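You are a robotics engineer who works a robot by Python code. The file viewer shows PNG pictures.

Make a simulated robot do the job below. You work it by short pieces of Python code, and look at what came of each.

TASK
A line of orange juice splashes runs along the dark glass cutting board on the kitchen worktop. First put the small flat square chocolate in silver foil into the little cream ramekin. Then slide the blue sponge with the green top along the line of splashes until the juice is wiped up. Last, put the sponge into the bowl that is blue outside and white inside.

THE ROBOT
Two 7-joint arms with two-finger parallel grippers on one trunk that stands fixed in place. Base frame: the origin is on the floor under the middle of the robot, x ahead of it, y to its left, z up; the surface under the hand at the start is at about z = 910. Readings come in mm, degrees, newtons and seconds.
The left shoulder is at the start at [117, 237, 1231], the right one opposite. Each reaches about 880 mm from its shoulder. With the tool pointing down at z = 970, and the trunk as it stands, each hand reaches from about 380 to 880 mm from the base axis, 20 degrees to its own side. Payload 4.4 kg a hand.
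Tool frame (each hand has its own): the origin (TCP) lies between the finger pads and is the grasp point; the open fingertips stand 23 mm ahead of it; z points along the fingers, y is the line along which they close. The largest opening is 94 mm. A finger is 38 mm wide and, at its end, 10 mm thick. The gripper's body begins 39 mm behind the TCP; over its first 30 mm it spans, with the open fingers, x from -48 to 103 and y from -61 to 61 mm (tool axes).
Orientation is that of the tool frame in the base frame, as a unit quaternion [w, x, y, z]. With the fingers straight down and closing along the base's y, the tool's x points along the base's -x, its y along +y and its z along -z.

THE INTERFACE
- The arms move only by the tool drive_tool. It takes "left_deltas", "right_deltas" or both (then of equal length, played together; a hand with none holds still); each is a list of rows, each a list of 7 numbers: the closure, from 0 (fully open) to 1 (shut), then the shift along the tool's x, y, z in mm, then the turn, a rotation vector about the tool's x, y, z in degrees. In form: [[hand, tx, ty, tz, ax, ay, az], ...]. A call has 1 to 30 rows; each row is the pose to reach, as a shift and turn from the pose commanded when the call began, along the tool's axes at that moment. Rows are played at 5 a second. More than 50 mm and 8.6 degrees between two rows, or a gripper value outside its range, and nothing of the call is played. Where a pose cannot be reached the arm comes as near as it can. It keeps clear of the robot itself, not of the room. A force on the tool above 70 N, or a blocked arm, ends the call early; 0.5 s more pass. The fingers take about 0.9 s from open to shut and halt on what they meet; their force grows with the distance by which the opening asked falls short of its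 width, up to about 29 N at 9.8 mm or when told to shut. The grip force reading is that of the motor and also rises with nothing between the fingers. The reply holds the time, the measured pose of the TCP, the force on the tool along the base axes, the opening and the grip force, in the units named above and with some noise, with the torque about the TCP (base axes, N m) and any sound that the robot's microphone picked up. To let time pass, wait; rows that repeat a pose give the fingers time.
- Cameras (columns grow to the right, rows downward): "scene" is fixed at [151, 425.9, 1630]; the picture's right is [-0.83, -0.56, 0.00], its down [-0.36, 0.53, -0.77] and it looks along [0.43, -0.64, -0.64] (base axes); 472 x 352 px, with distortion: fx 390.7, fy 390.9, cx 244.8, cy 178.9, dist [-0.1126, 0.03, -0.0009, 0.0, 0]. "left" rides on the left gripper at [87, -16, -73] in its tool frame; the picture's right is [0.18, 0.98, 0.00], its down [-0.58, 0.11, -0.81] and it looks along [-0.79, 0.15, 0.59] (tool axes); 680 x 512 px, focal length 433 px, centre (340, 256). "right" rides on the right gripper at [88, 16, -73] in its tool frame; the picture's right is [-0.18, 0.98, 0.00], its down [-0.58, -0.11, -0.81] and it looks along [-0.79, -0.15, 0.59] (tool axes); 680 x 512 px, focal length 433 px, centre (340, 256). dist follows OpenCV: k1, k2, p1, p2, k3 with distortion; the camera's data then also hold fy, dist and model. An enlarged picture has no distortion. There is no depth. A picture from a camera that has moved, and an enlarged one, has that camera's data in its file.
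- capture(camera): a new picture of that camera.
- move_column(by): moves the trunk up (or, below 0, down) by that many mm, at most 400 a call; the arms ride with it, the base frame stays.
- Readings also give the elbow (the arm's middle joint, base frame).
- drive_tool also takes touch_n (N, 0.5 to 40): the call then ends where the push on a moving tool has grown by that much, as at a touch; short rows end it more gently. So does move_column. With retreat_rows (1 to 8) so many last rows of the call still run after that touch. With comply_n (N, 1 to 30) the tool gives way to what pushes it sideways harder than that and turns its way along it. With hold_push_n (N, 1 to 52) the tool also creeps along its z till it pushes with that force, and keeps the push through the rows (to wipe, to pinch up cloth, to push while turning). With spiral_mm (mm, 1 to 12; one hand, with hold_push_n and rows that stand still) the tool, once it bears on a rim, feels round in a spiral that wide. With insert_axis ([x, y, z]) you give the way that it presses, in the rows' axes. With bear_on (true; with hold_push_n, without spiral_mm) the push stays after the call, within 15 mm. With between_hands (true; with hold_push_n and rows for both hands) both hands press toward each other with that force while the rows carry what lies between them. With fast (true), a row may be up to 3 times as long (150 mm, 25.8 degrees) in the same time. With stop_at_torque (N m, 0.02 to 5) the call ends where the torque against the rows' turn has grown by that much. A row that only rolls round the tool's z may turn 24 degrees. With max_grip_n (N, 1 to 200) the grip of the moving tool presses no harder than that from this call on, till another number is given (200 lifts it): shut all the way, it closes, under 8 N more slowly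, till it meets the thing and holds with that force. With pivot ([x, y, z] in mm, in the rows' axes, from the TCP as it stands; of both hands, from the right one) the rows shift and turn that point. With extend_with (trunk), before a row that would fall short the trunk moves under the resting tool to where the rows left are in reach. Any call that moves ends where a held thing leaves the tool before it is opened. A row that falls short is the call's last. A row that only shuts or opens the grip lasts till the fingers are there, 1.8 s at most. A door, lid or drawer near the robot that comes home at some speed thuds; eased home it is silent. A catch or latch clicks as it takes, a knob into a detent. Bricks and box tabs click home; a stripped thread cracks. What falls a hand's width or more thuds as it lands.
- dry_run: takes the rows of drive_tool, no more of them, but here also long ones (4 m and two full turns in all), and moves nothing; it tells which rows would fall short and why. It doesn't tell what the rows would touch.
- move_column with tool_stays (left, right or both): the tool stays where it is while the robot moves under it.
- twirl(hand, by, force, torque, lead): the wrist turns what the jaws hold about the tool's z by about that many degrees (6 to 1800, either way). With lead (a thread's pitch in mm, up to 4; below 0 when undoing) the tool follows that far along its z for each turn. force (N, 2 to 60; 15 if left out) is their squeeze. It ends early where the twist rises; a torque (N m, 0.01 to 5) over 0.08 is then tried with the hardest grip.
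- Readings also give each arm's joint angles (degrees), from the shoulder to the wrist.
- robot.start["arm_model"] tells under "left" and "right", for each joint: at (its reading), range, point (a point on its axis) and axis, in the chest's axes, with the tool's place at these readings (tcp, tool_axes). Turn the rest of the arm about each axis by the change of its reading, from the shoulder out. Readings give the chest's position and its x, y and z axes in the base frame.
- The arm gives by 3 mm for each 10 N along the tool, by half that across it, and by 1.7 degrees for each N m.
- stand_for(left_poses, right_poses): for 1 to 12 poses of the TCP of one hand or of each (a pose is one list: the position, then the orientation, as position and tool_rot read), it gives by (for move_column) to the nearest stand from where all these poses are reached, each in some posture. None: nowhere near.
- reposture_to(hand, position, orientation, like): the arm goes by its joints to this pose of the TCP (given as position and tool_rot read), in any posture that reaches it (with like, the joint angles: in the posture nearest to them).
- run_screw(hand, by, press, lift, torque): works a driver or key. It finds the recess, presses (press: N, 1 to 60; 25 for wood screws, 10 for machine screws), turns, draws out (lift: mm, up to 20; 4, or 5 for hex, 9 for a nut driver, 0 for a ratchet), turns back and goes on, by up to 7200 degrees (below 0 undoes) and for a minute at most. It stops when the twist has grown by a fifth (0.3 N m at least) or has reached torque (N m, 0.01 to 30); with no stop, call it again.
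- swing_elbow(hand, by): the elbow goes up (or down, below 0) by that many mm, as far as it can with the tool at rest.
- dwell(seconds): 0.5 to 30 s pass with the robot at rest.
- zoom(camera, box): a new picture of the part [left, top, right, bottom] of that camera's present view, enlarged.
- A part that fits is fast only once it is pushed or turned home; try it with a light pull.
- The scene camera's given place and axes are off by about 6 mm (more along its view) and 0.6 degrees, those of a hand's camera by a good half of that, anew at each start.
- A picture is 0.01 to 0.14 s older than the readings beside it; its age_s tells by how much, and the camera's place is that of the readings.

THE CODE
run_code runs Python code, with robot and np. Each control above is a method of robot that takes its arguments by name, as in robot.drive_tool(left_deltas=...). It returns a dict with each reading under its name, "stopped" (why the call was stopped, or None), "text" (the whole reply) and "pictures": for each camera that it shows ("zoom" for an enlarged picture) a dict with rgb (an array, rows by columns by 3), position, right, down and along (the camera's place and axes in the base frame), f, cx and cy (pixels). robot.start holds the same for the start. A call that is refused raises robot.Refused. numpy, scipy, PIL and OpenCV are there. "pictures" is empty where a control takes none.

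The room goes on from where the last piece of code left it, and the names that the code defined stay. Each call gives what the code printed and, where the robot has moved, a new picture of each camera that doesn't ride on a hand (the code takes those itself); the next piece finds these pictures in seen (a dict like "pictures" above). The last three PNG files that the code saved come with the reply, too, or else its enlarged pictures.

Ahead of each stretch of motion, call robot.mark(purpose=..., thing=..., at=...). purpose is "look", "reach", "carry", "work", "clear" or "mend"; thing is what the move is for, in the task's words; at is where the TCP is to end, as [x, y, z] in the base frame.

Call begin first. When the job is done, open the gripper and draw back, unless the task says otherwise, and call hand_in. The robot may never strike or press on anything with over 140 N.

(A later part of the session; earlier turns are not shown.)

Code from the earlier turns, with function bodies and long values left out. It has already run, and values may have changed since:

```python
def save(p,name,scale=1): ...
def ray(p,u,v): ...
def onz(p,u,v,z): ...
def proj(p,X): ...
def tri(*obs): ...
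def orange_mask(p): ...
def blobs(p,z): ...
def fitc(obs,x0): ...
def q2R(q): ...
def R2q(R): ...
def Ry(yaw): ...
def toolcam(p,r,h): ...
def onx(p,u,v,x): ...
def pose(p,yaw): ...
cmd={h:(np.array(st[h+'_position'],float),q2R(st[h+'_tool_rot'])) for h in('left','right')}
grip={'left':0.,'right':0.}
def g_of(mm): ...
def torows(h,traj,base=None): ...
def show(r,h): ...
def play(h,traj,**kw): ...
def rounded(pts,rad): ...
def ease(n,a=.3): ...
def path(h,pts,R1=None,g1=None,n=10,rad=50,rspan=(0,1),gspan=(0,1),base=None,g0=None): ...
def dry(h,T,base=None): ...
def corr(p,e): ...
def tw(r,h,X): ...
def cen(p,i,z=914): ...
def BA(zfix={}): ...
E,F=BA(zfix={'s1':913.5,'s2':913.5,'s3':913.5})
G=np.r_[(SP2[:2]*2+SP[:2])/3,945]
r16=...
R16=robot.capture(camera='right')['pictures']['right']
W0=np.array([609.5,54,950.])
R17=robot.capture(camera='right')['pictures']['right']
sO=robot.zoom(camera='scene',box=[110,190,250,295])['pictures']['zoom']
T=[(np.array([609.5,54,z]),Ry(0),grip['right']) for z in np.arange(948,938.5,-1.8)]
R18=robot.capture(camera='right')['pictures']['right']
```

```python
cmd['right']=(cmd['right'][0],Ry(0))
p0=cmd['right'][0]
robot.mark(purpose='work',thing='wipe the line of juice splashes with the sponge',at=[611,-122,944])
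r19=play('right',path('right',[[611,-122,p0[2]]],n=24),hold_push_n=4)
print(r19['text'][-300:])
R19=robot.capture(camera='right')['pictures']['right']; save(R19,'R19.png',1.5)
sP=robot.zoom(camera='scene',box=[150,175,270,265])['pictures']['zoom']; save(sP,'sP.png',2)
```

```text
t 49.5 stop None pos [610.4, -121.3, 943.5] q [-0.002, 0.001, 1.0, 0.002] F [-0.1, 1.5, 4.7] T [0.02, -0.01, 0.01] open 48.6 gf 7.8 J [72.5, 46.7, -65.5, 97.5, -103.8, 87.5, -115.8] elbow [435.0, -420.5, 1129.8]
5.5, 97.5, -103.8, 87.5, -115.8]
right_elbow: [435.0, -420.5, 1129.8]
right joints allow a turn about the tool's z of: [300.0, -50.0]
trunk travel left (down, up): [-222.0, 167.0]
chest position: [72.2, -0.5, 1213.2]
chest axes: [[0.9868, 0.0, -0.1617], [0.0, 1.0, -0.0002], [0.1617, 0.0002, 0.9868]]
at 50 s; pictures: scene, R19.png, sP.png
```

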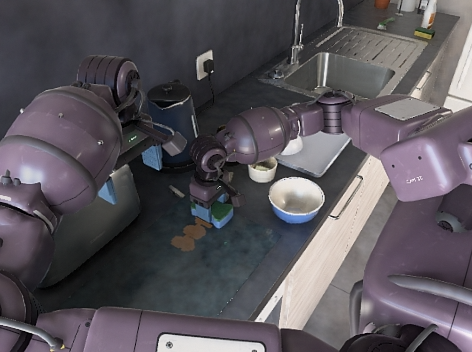

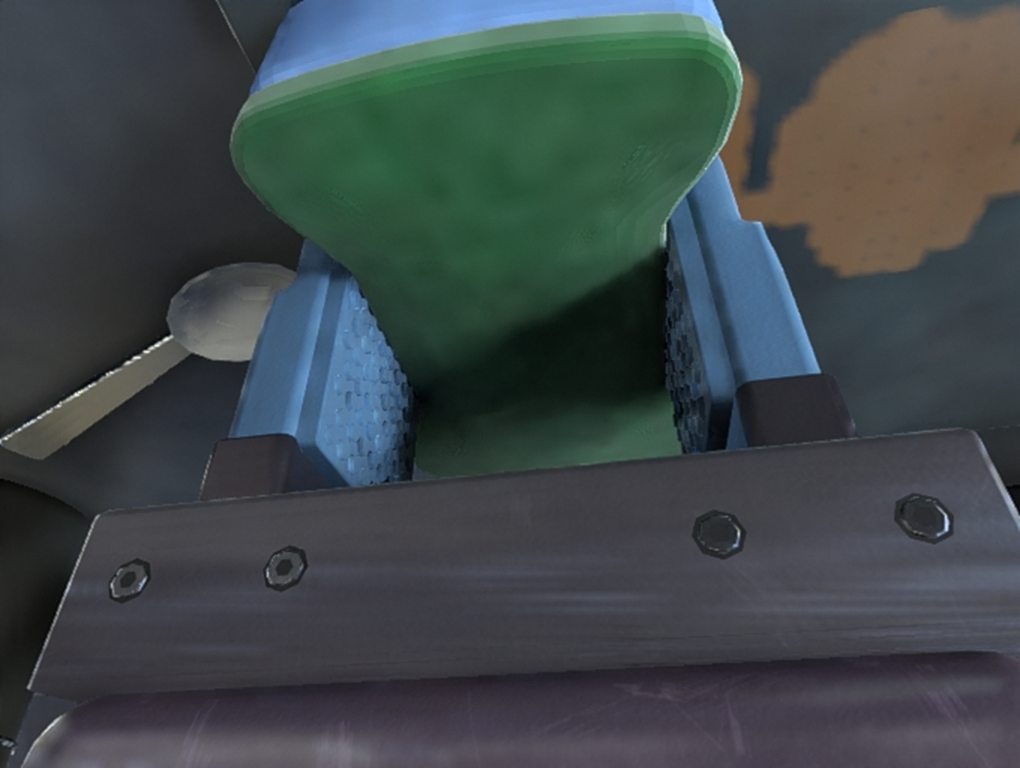

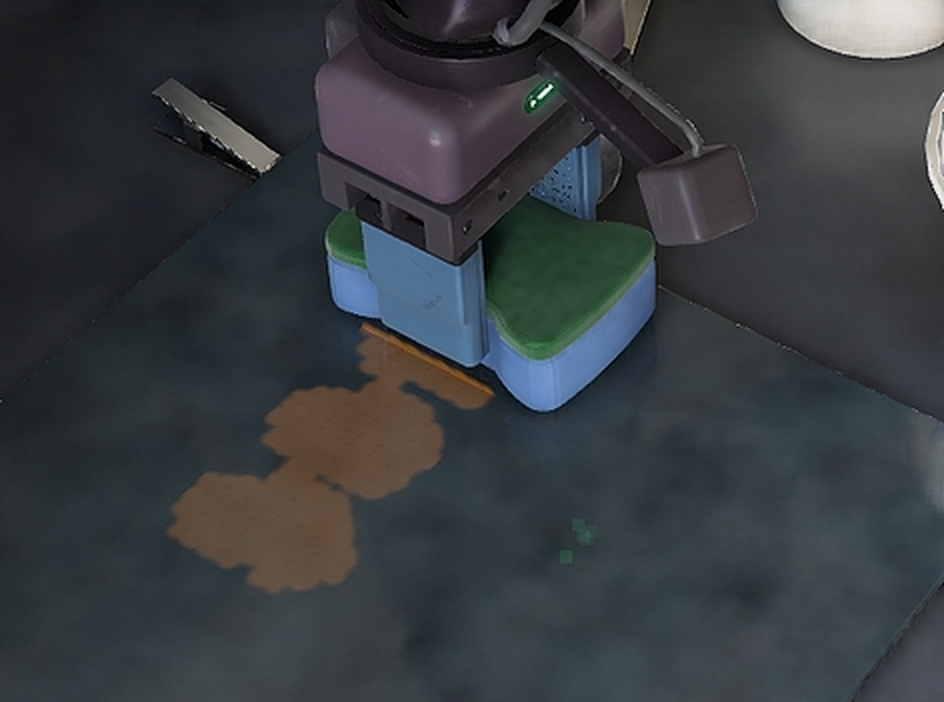

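```python
cmd['right']=(cmd['right'][0],Ry(0)); p0=cmd['right'][0]
robot.mark(purpose='work',thing='wipe the line of juice splashes with the sponge',at=[610,52,943])
r20=play('right',path('right',[[610,52,p0[2]]],n=24),hold_push_n=6)
R20=robot.capture(camera='right')['pictures']['right']; save(R20,'R20.png',1.5)
sQ=robot.zoom(camera='scene',box=[130,190,250,280])['pictures']['zoom']; save(sQ,'sQ.png',2)
```

```text
t 54.7 stop None pos [609.4, 50.3, 944.1] q [-0.003, 0.002, 1.0, -0.001] F [1.0, -2.7, 6.1] T [-0.11, -0.02, 0.01] open 48.5 gf 7.6 J [80.7, 24.1, -69.1, 81.9, -105.6, 89.1, -107.5] elbow [476.0, -267.6, 1121.0]
at 55 s; pictures: scene, R20.png, sQ.png
```

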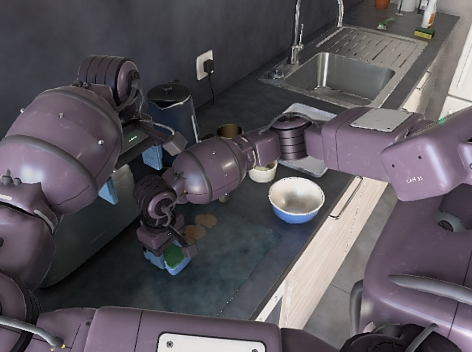

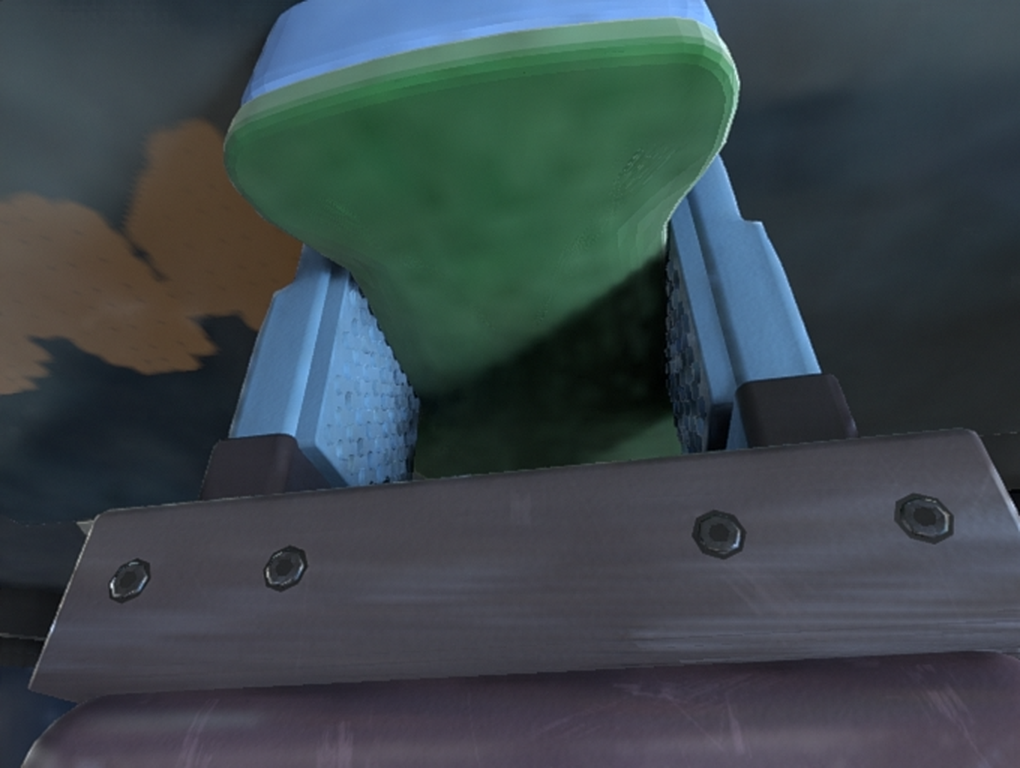

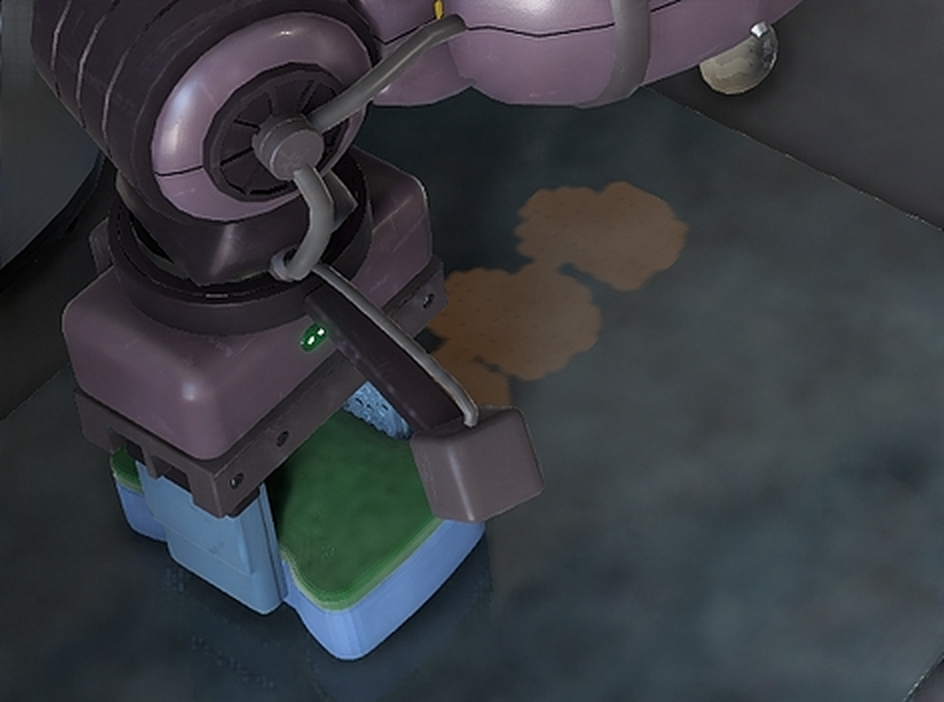

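```python
def film(p):
    q=corr(p,E['s']); out=[]
    for X in [F['s1'],F['s2'],F['s3'],np.array([565,-50,913.])]:
        u,v=proj(q,X).astype(int); a=p['rgb'][v-6:v+7,u-8:u+9].reshape(-1,3).mean(0); out.append((a.round().tolist(),round(a[0]-a[2],1)))
    return out
print(film(sP));print(film(sQ))
cmd['right']=(cmd['right'][0],Ry(0)); p0=cmd['right'][0]
robot.mark(purpose='work',thing='wipe the line of juice splashes with the sponge',at=[610,-124,943])
r21=play('right',path('right',[[610,-126,p0[2]]],n=20),hold_push_n=8)
R21=robot.capture(camera='right')['pictures']['right']; save(R21,'R21.png',1.5)
sR=robot.zoom(camera='scene',box=[150,175,270,265])['pictures']['zoom']; save(sR,'sR.png',2)
print(film(sR))
```

```text
[([71.0, 87.0, 102.0], np.float64(-31.5)), ([95.0, 72.0, 55.0], np.float64(40.0)), ([95.0, 78.0, 66.0], np.float64(29.1)), ([50.0, 61.0, 69.0], np.float64(-18.5))]
[([85.0, 71.0, 61.0], np.float64(24.1)), ([75.0, 59.0, 47.0], np.float64(28.3)), ([40.0, 35.0, 40.0], np.float64(0.0)), ([64.0, 70.0, 72.0], np.float64(-8.2))]
t 59.1 stop None pos [610.6, -124.0, 942.5] q [-0.002, 0.002, 1.0, 0.003] F [-1.1, 3.9, 8.1] T [0.15, -0.04, 0.0] open 48.5 gf 8.2 J [73.3, 47.4, -67.1, 97.5, -103.0, 85.8, -115.9] elbow [433.9, -420.9, 1135.9]
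[([69.0, 86.0, 104.0], np.float64(-35.7)), ([65.0, 59.0, 56.0], np.float64(9.1)), ([68.0, 68.0, 67.0], np.float64(0.5)), ([51.0, 62.0, 68.0], np.float64(-17.3))]
at 59 s; pictures: scene, R21.png, sR.png
```

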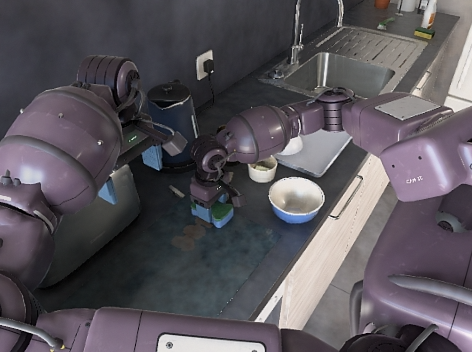

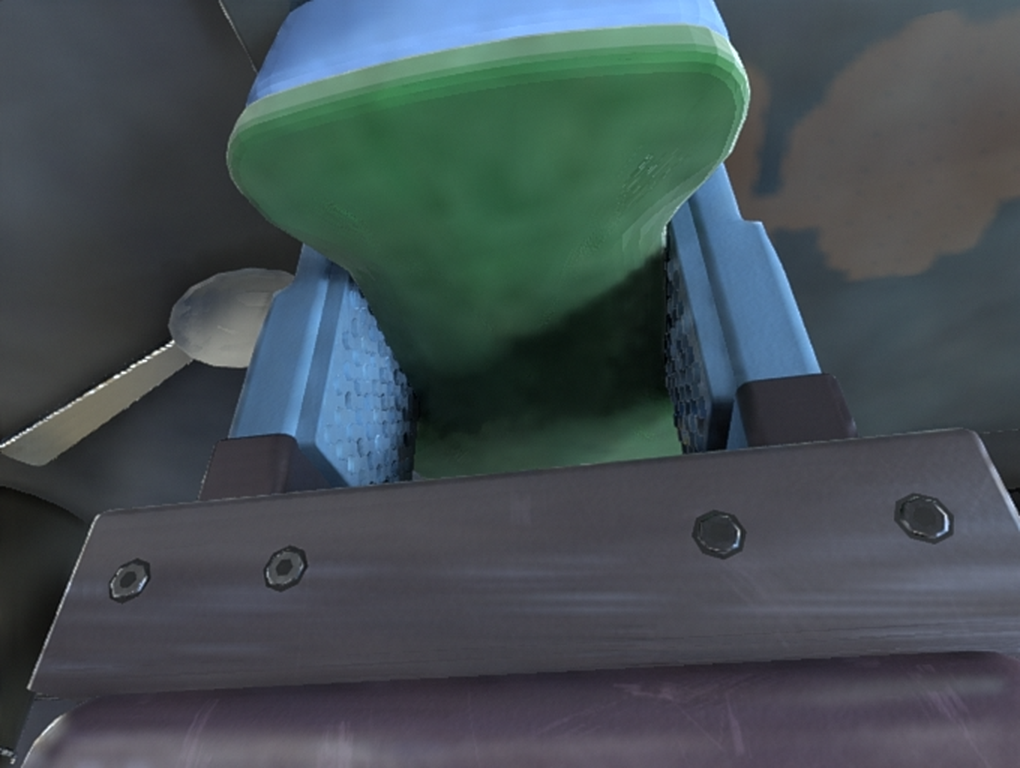

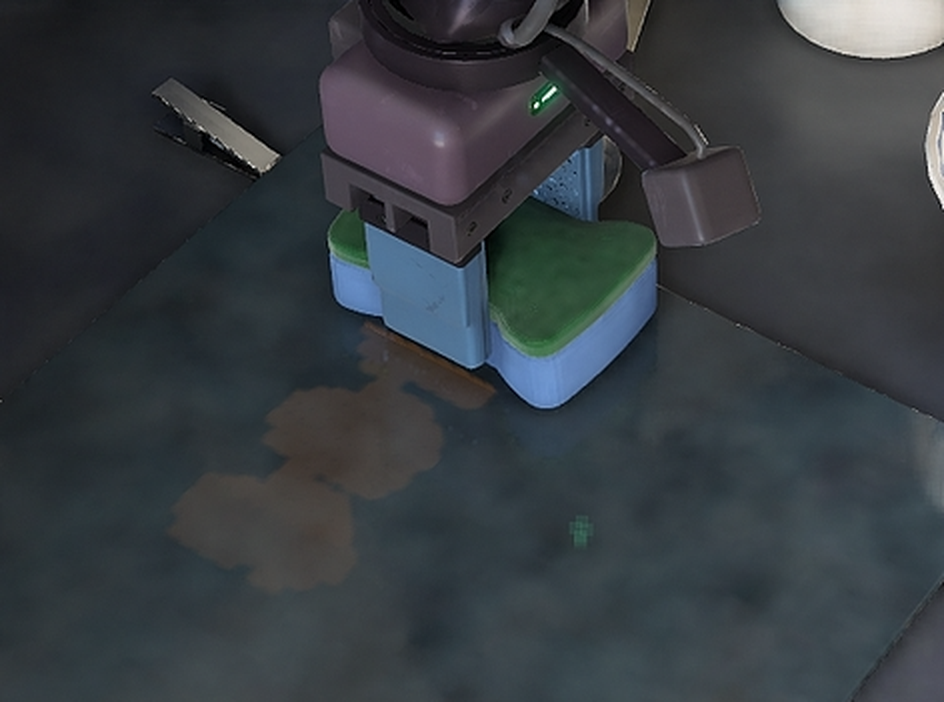

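```python
cmd['right']=(cmd['right'][0],Ry(0)); p0=cmd['right'][0]
robot.mark(purpose='work',thing='wipe the line of juice splashes with the sponge',at=[610,52,943])
r22=play('right',path('right',[[610,55,p0[2]]],n=20),hold_push_n=8)
R22=robot.capture(camera='right')['pictures']['right']; save(R22,'R22.png',1.5)
sS=robot.zoom(camera='scene',box=[130,190,250,280])['pictures']['zoom']; save(sS,'sS.png',2)
print(film(sS))
```

```text
t 63.6 stop None pos [610.2, 52.1, 941.8] q [-0.003, 0.003, 1.0, -0.002] F [0.7, -4.0, 8.7] T [-0.15, 0.04, -0.02] open 48.5 gf 7.8 J [81.6, 23.9, -70.5, 81.2, -104.7, 87.9, -107.4] elbow [477.6, -267.5, 1124.7]
[([62.0, 62.0, 62.0], np.float64(0.5)), ([52.0, 49.0, 48.0], np.float64(4.6)), ([38.0, 33.0, 38.0], np.float64(0.7)), ([65.0, 71.0, 73.0], np.float64(-8.5))]
at 64 s; pictures: scene, R22.png, sS.png
```

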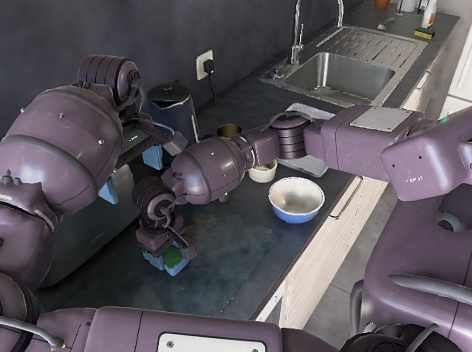

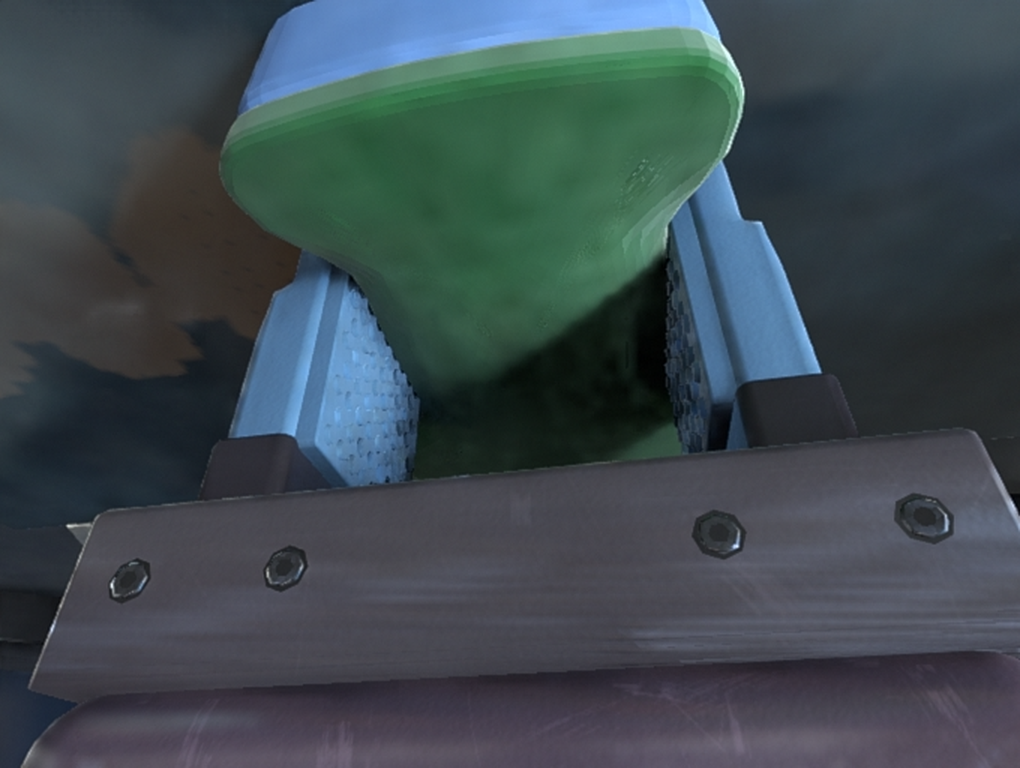

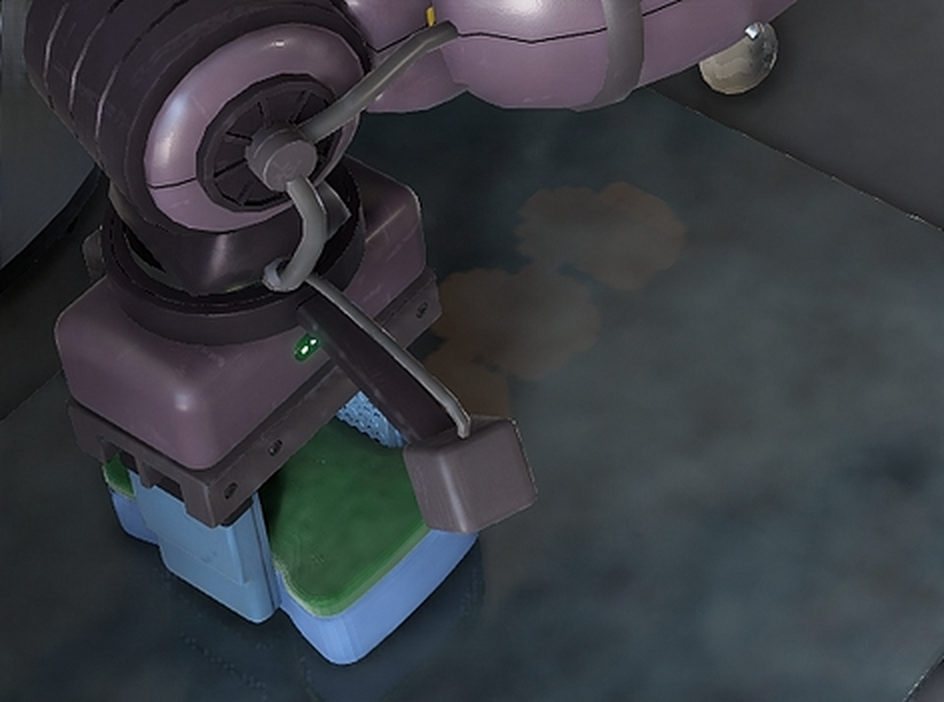

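```python
def stroke(y,n=18,f=7):
    cmd['right']=(cmd['right'][0],Ry(0)); p0=cmd['right'][0]
    robot.mark(purpose='work',thing='wipe the line of juice splashes with the sponge',at=[610,y,942])
    return play('right',path('right',[[610,y,p0[2]]],n=n),hold_push_n=f)
r23=stroke(-126,20,7.5)
R23=robot.capture(camera='right')['pictures']['right']; save(R23,'R23.png',1.5)
sT=robot.zoom(camera='scene',box=[150,175,270,265])['pictures']['zoom']; save(sT,'sT.png',2)
print(film(sT))
```

```text
t 67.9 stop None pos [609.6, -121.5, 941.5] q [-0.002, 0.002, 1.0, 0.003] F [-0.8, 3.7, 7.1] T [0.12, 0.02, -0.05] open 48.5 gf 7.7 J [74.3, 47.6, -68.7, 97.6, -102.4, 84.8, -115.4] elbow [431.9, -423.0, 1142.1]
[([73.0, 99.0, 125.0], np.float64(-52.4)), ([49.0, 53.0, 56.0], np.float64(-6.7)), ([58.0, 65.0, 68.0], np.float64(-10.1)), ([52.0, 62.0, 69.0], np.float64(-17.2))]
at 68 s; pictures: scene, R23.png, sT.png
```

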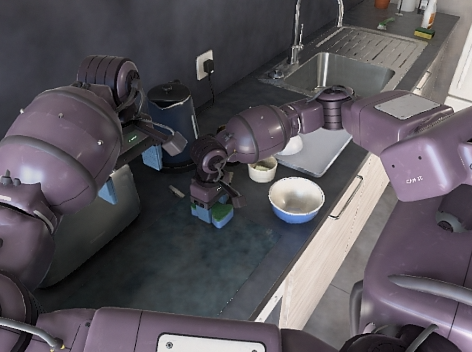

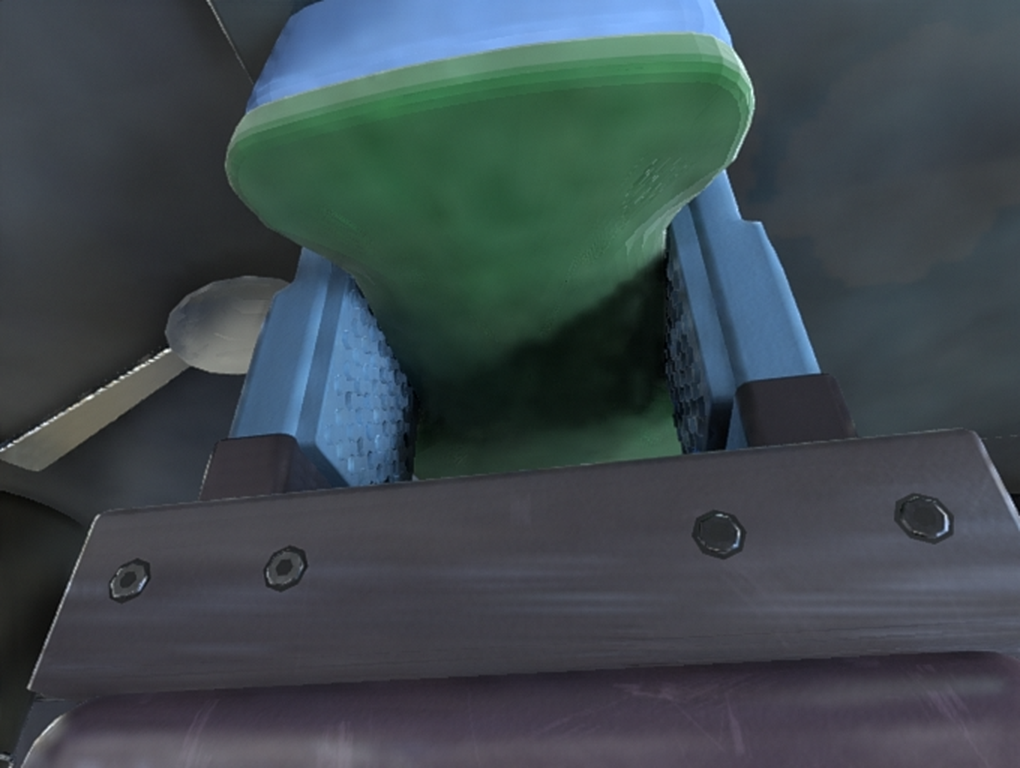

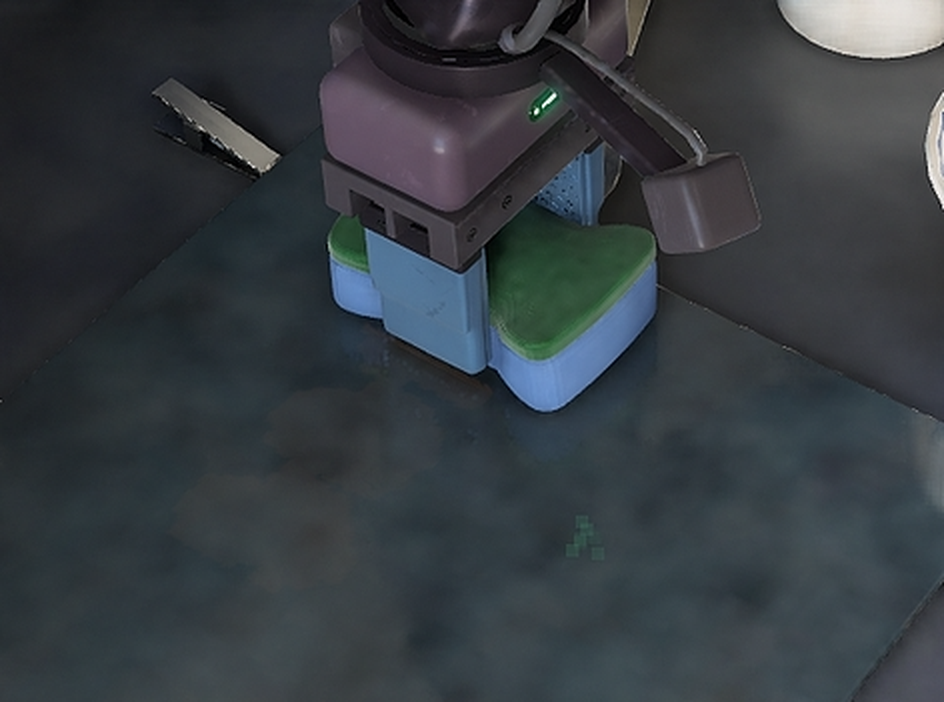

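```python
r24=stroke(55,20,7.5)
R24=robot.capture(camera='right')['pictures']['right']; save(R24,'R24.png',1.5)
sU=robot.zoom(camera='scene',box=[130,190,250,280])['pictures']['zoom']; save(sU,'sU.png',2)
print(film(sU))
sV=robot.zoom(camera='scene',box=[255,168,340,232])['pictures']['zoom']; save(sV,'sV.png',2)
```

```text
t 72.3 stop None pos [610.2, 49.8, 940.7] q [-0.003, 0.002, 1.0, -0.002] F [1.2, -3.4, 7.5] T [-0.1, 0.02, -0.01] open 48.5 gf 7.5 J [82.2, 24.5, -71.6, 81.5, -103.8, 87.0, -107.2] elbow [478.5, -267.1, 1127.5]
[([56.0, 60.0, 62.0], np.float64(-6.0)), ([37.0, 43.0, 46.0], np.float64(-9.2)), ([39.0, 33.0, 39.0], np.float64(0.6)), ([66.0, 72.0, 74.0], np.float64(-8.7))]
at 72 s; pictures: scene, R24.png, sU.png, sV.png
```

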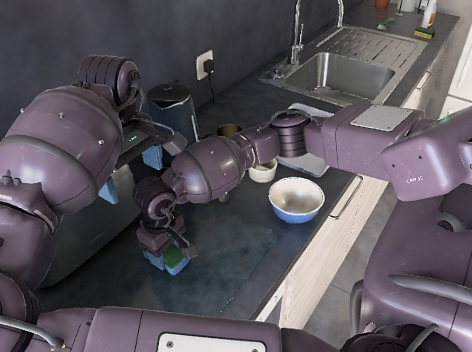

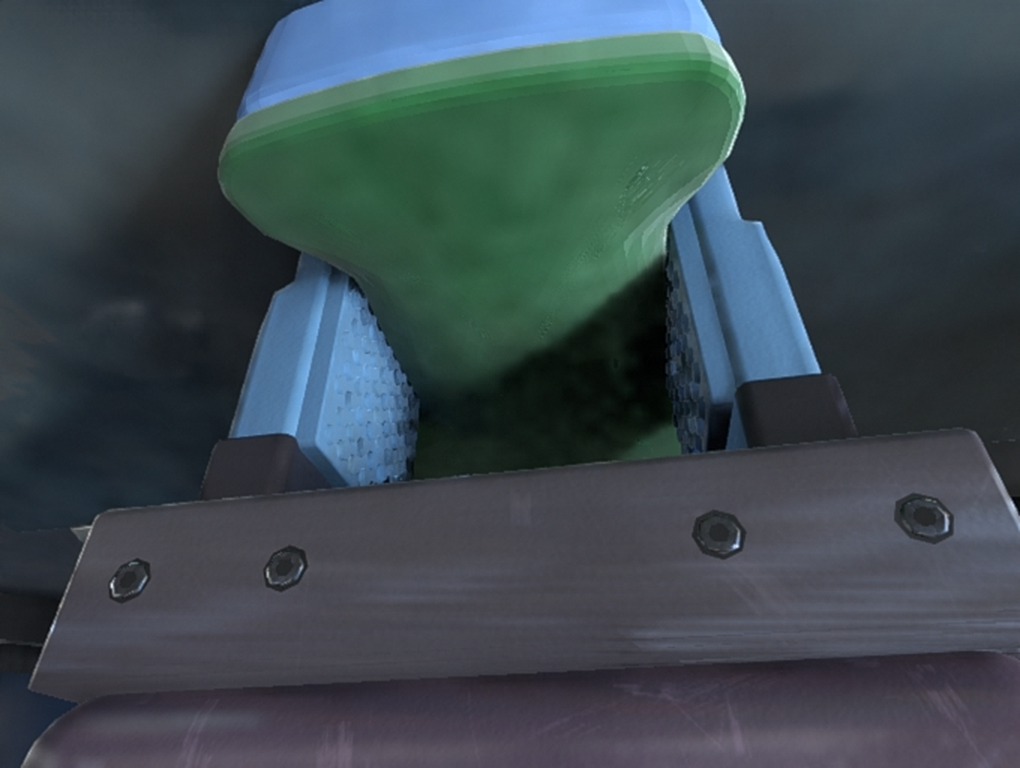

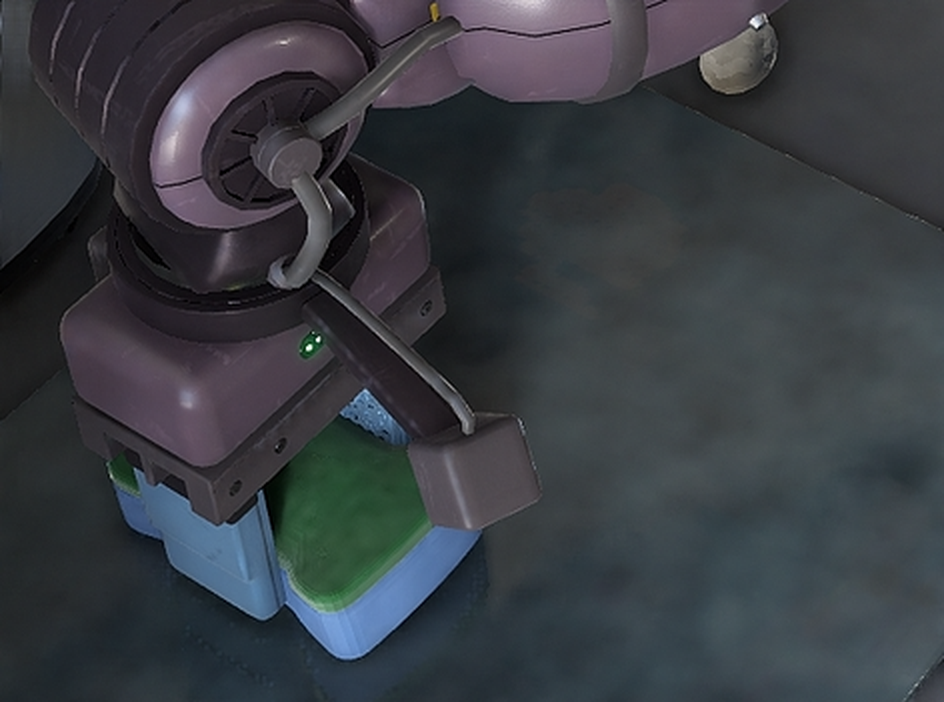

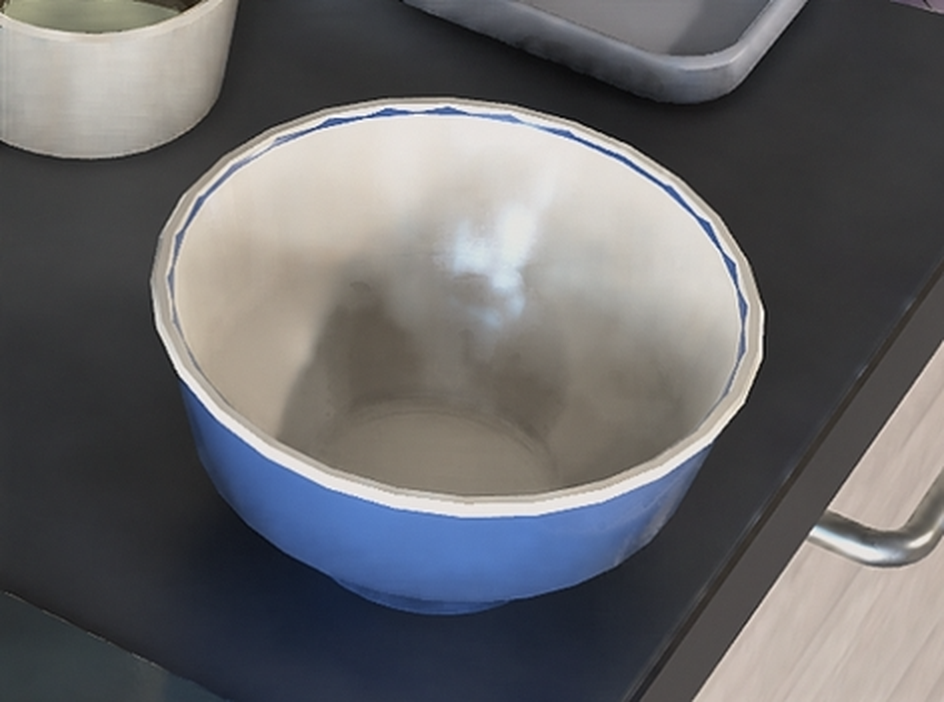

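```python
r25=stroke(-133,20,7)
R25=robot.capture(camera='right')['pictures']['right']; save(R25,'R25.png',1.5)
sW=robot.zoom(camera='scene',box=[150,175,270,265])['pictures']['zoom']; save(sW,'sW.png',2)
s_=corr(sV,E['s']); B=F['bowl']
sil=[(180,390),(188,425),(200,460),(220,495),(245,525),(285,555),(330,578),(520,599),(570,589),(620,567),(655,540),(682,505),(700,470)]
for z in range(915,980,5): print(z,round(min(np.linalg.norm(onz(s_,u/2,v/2,z)[:2]-B[:2]) for u,v in sil[:7]),1),round(min(np.linalg.norm(onz(s_,u/2,v/2,z)[:2]-B[:2]) for u,v in sil[7:]),1))
```

```text
t 76.6 stop None pos [609.7, -129.3, 942.6] q [-0.002, 0.002, 1.0, 0.002] F [-0.3, 3.3, 7.7] T [0.11, -0.02, -0.01] open 48.5 gf 7.3 J [74.8, 48.7, -69.9, 97.9, -101.6, 83.7, -115.7] elbow [432.5, -427.5, 1149.3]
915 36.7 37.5
920 40.7 41.4
925 44.9 45.4
930 49.2 49.5
935 53.7 53.8
940 57.6 58.2
945 59.3 61.1
950 60.5 62.1
955 61.4 63.1
960 62.5 64.6
965 64.1 66.5
970 66.0 68.7
975 68.3 71.3
at 77 s; pictures: scene, R25.png, sW.png
```

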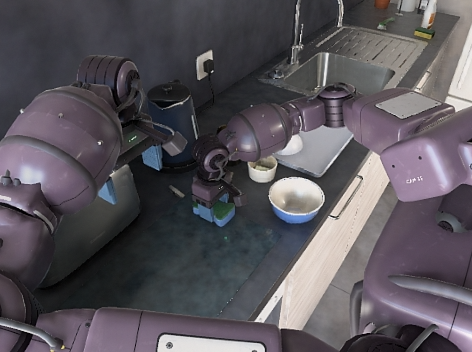

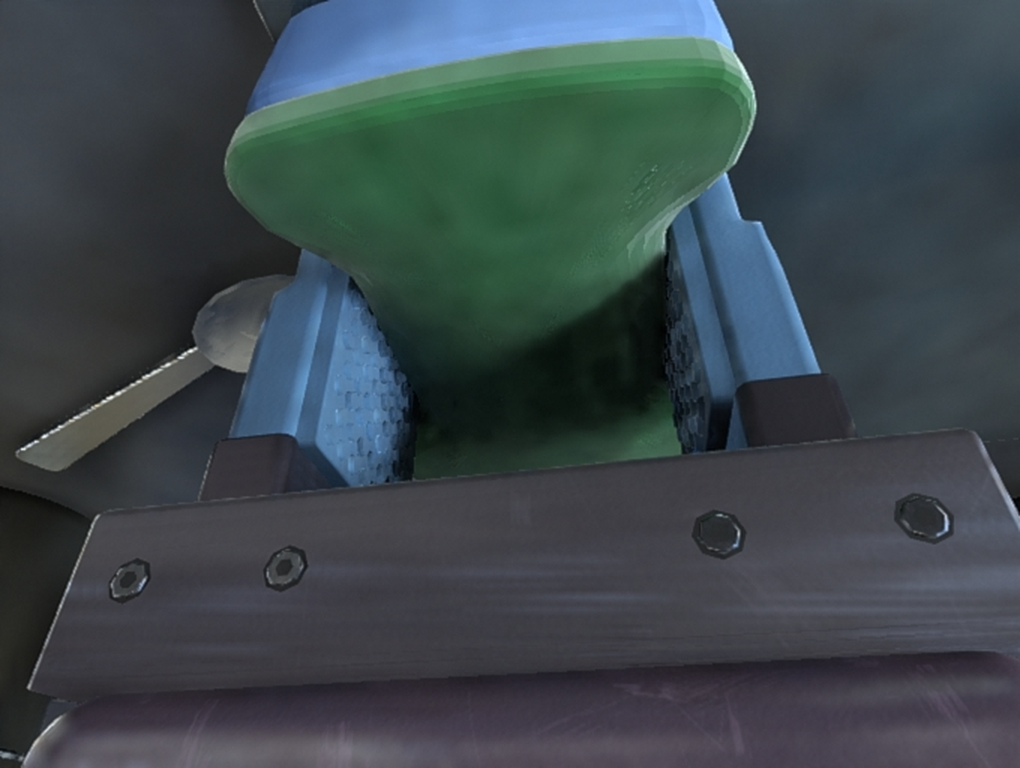

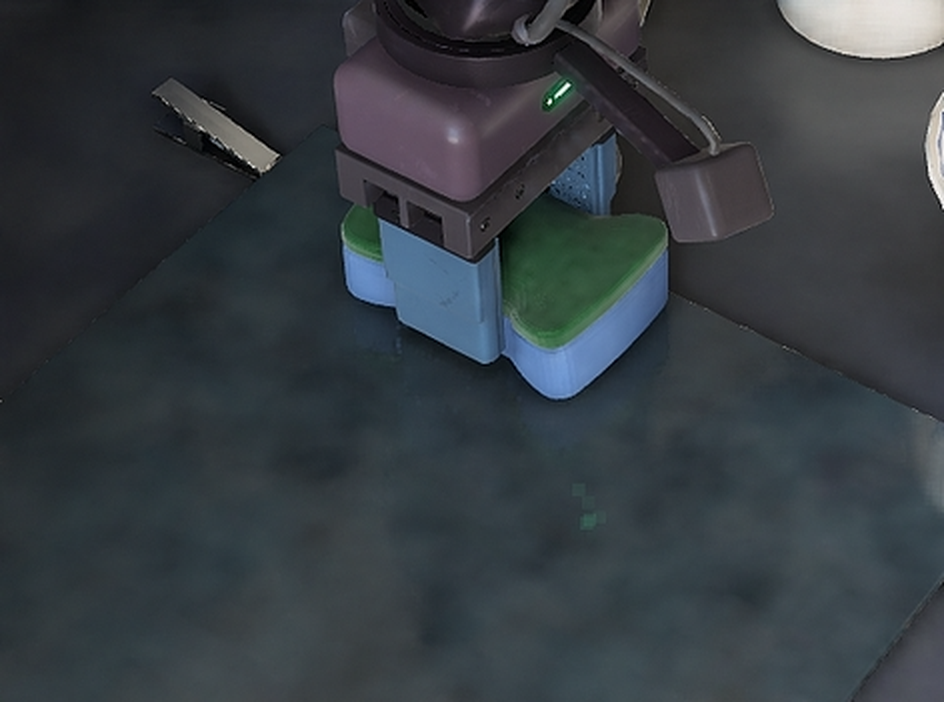

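```python
cmd['right']=(cmd['right'][0],Ry(0)); p0=cmd['right'][0]
robot.mark(purpose='carry',thing='sponge into the bowl that is blue outside and white inside',at=[B[0],B[1],974])
T=path('right',[p0+[-12,-4,98],[B[0]+15,B[1]+8,1044],[B[0],B[1],1022]],n=11,rad=65)
r26=play('right',T)
R26=robot.capture(camera='right')['pictures']['right']; save(R26,'R26.png',2)
sX=robot.zoom(camera='scene',box=[150,185,250,260])['pictures']['zoom']; save(sX,'sX.png',2)
sY=robot.zoom(camera='scene',box=[245,150,350,229])['pictures']['zoom']; save(sY,'sY.png',2)
print(film(sX))
```

```text
t 79.2 stop None pos [434.5, -240.4, 1016.9] q [-0.002, 0.003, 1.0, 0.0] F [-0.6, 0.4, -0.8] T [-0.01, 0.02, -0.01] open 48.5 gf 7.7 J [67.2, 78.7, -61.9, 137.1, -95.3, 84.0, -105.8] elbow [307.8, -560.3, 1218.9]
[([53.0, 62.0, 66.0], np.float64(-13.0)), ([42.0, 50.0, 55.0], np.float64(-13.4)), ([52.0, 63.0, 68.0], np.float64(-15.9)), ([65.0, 71.0, 74.0], np.float64(-9.0))]
at 79 s; pictures: scene, R26.png, sX.png, sY.png
```

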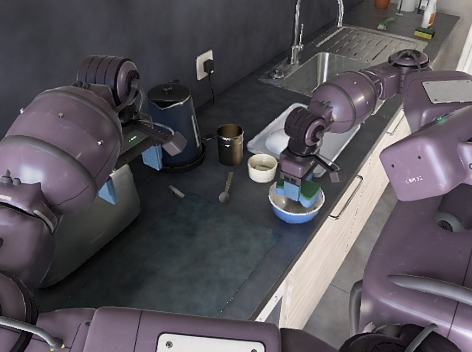

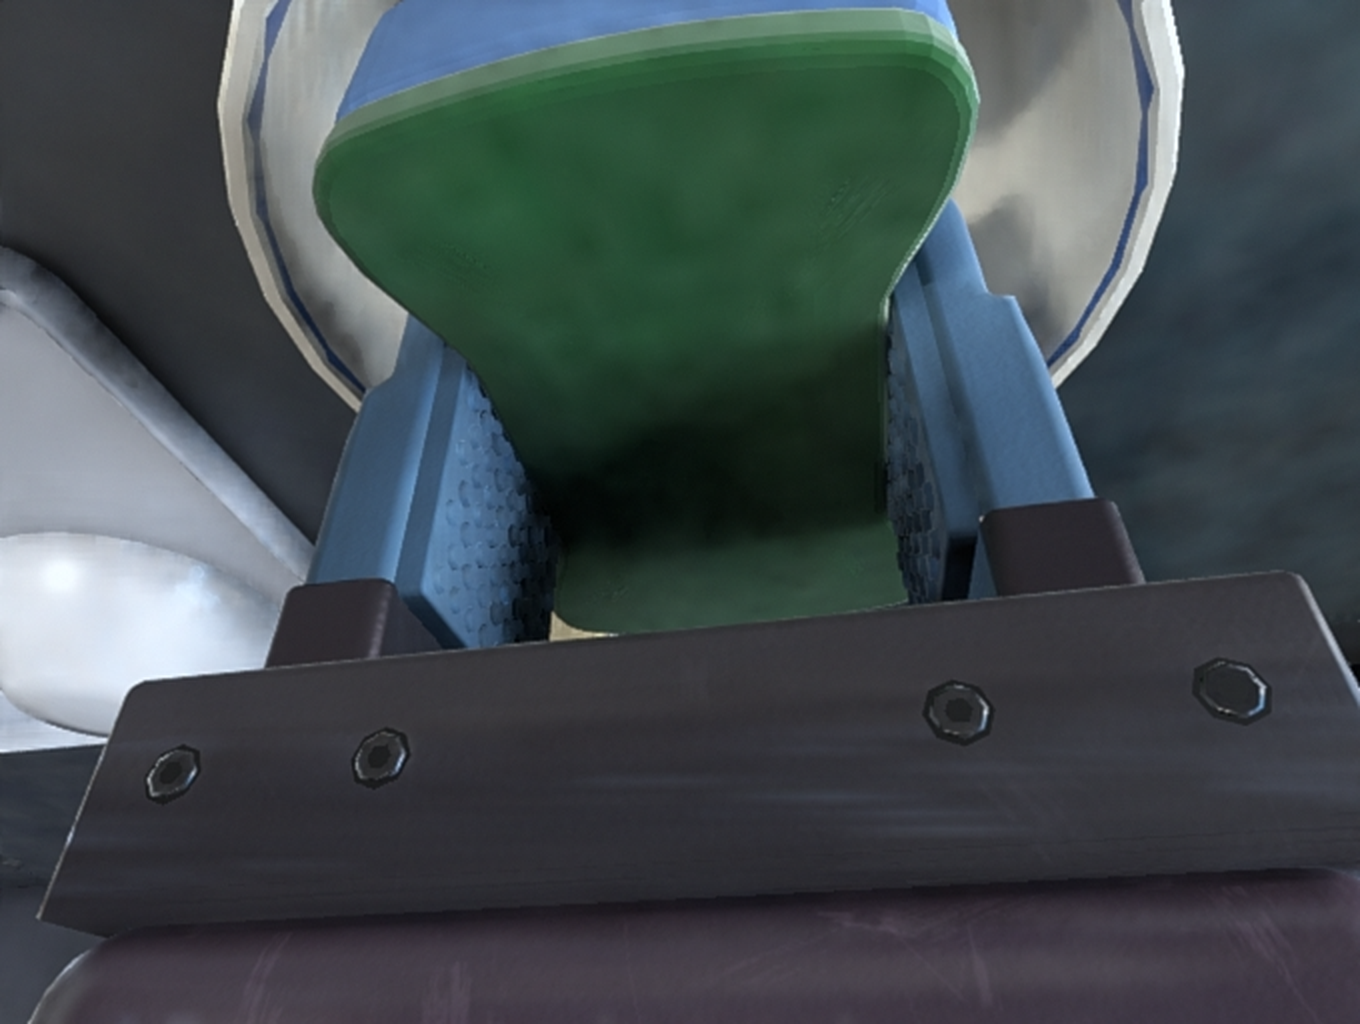

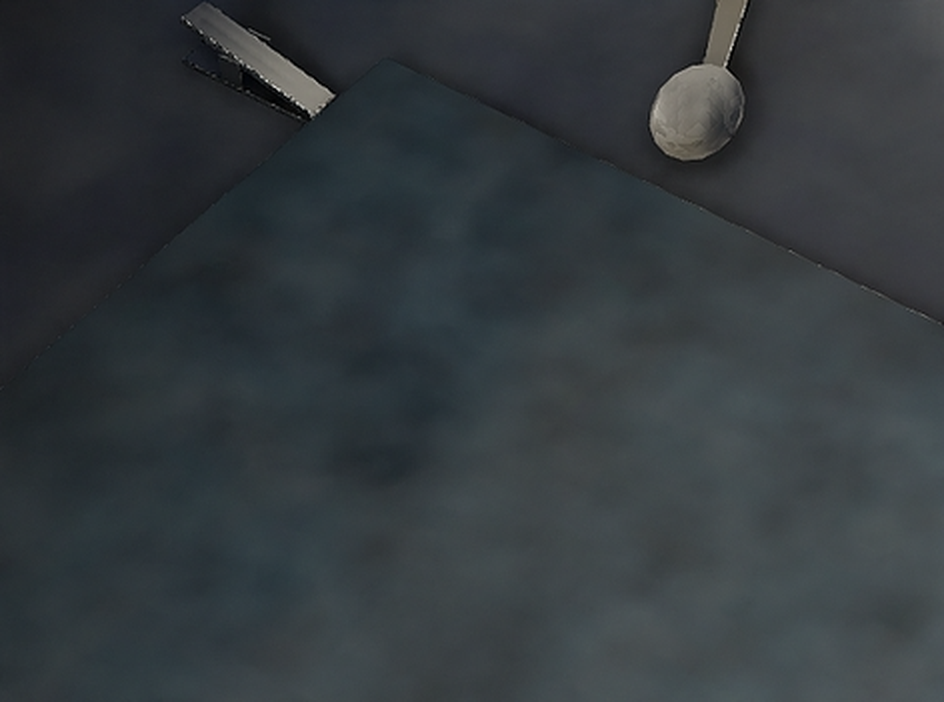

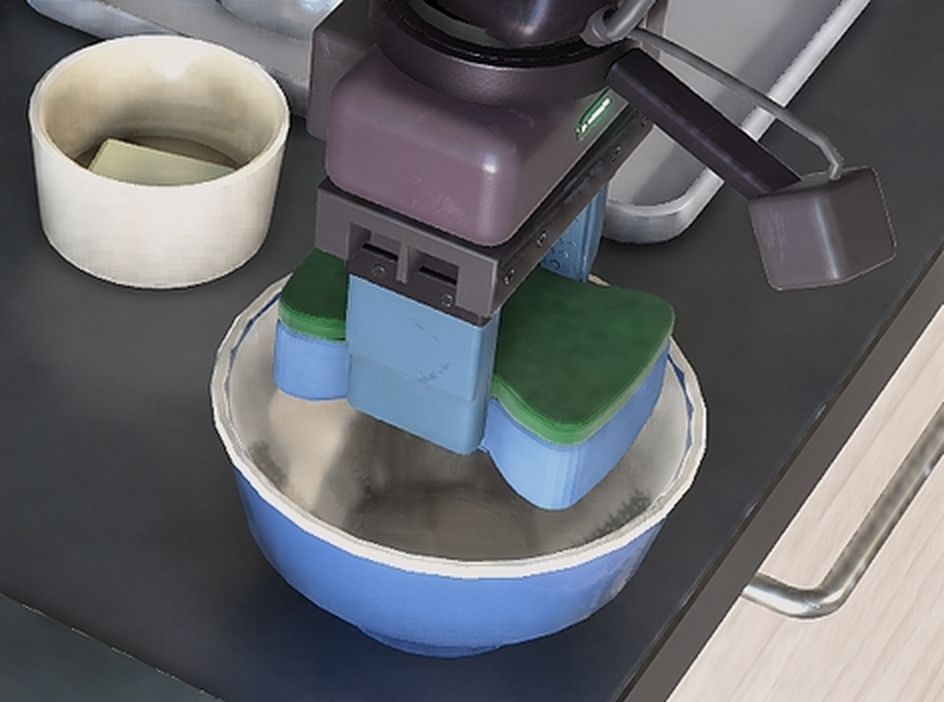

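```python
cmd['right']=(np.array(r26['right_position'],float),Ry(0))
b,e=fitc([(corr(R26,E['r']),[(233,5),(217,105),(229,205),(265,300),(320,378),(1172,5),(1185,70),(1177,172),(1143,272),(1088,355)],2),(corr(sV,E['s']),[(150,285),(430,97),(766,320),(470,517),(225,153),(680,178),(250,455),(660,480)],2)],list(B))
print(b,e)
assert np.linalg.norm(b[:2]-B[:2])<5
P=np.array([b[0],b[1],966.])
robot.mark(purpose='carry',thing='sponge into the bowl that is blue outside and white inside',at=[b[0],b[1],973])
r27=play('right',path('right',[[b[0],b[1],1003],P],n=9,rad=10),touch_n=2.5)
R27=robot.capture(camera='right')['pictures']['right']; save(R27,'R27.png',1.5)
sZ=robot.zoom(camera='scene',box=[245,150,350,229])['pictures']['zoom']; save(sZ,'sZ.png',2)
```

```text
[ 434.  -240.4  979.    70.6] 1.3045525785168621
t 82.0 stop None pos [433.2, -241.4, 967.4] q [-0.003, 0.002, 1.0, 0.0] F [0.4, -0.5, 1.7] T [0.04, 0.02, 0.01] open 48.5 gf 7.4 J [63.3, 76.1, -66.5, 135.1, -103.0, 80.6, -105.7] elbow [309.6, -556.6, 1192.3]
at 82 s; pictures: scene, R27.png, sZ.png
```

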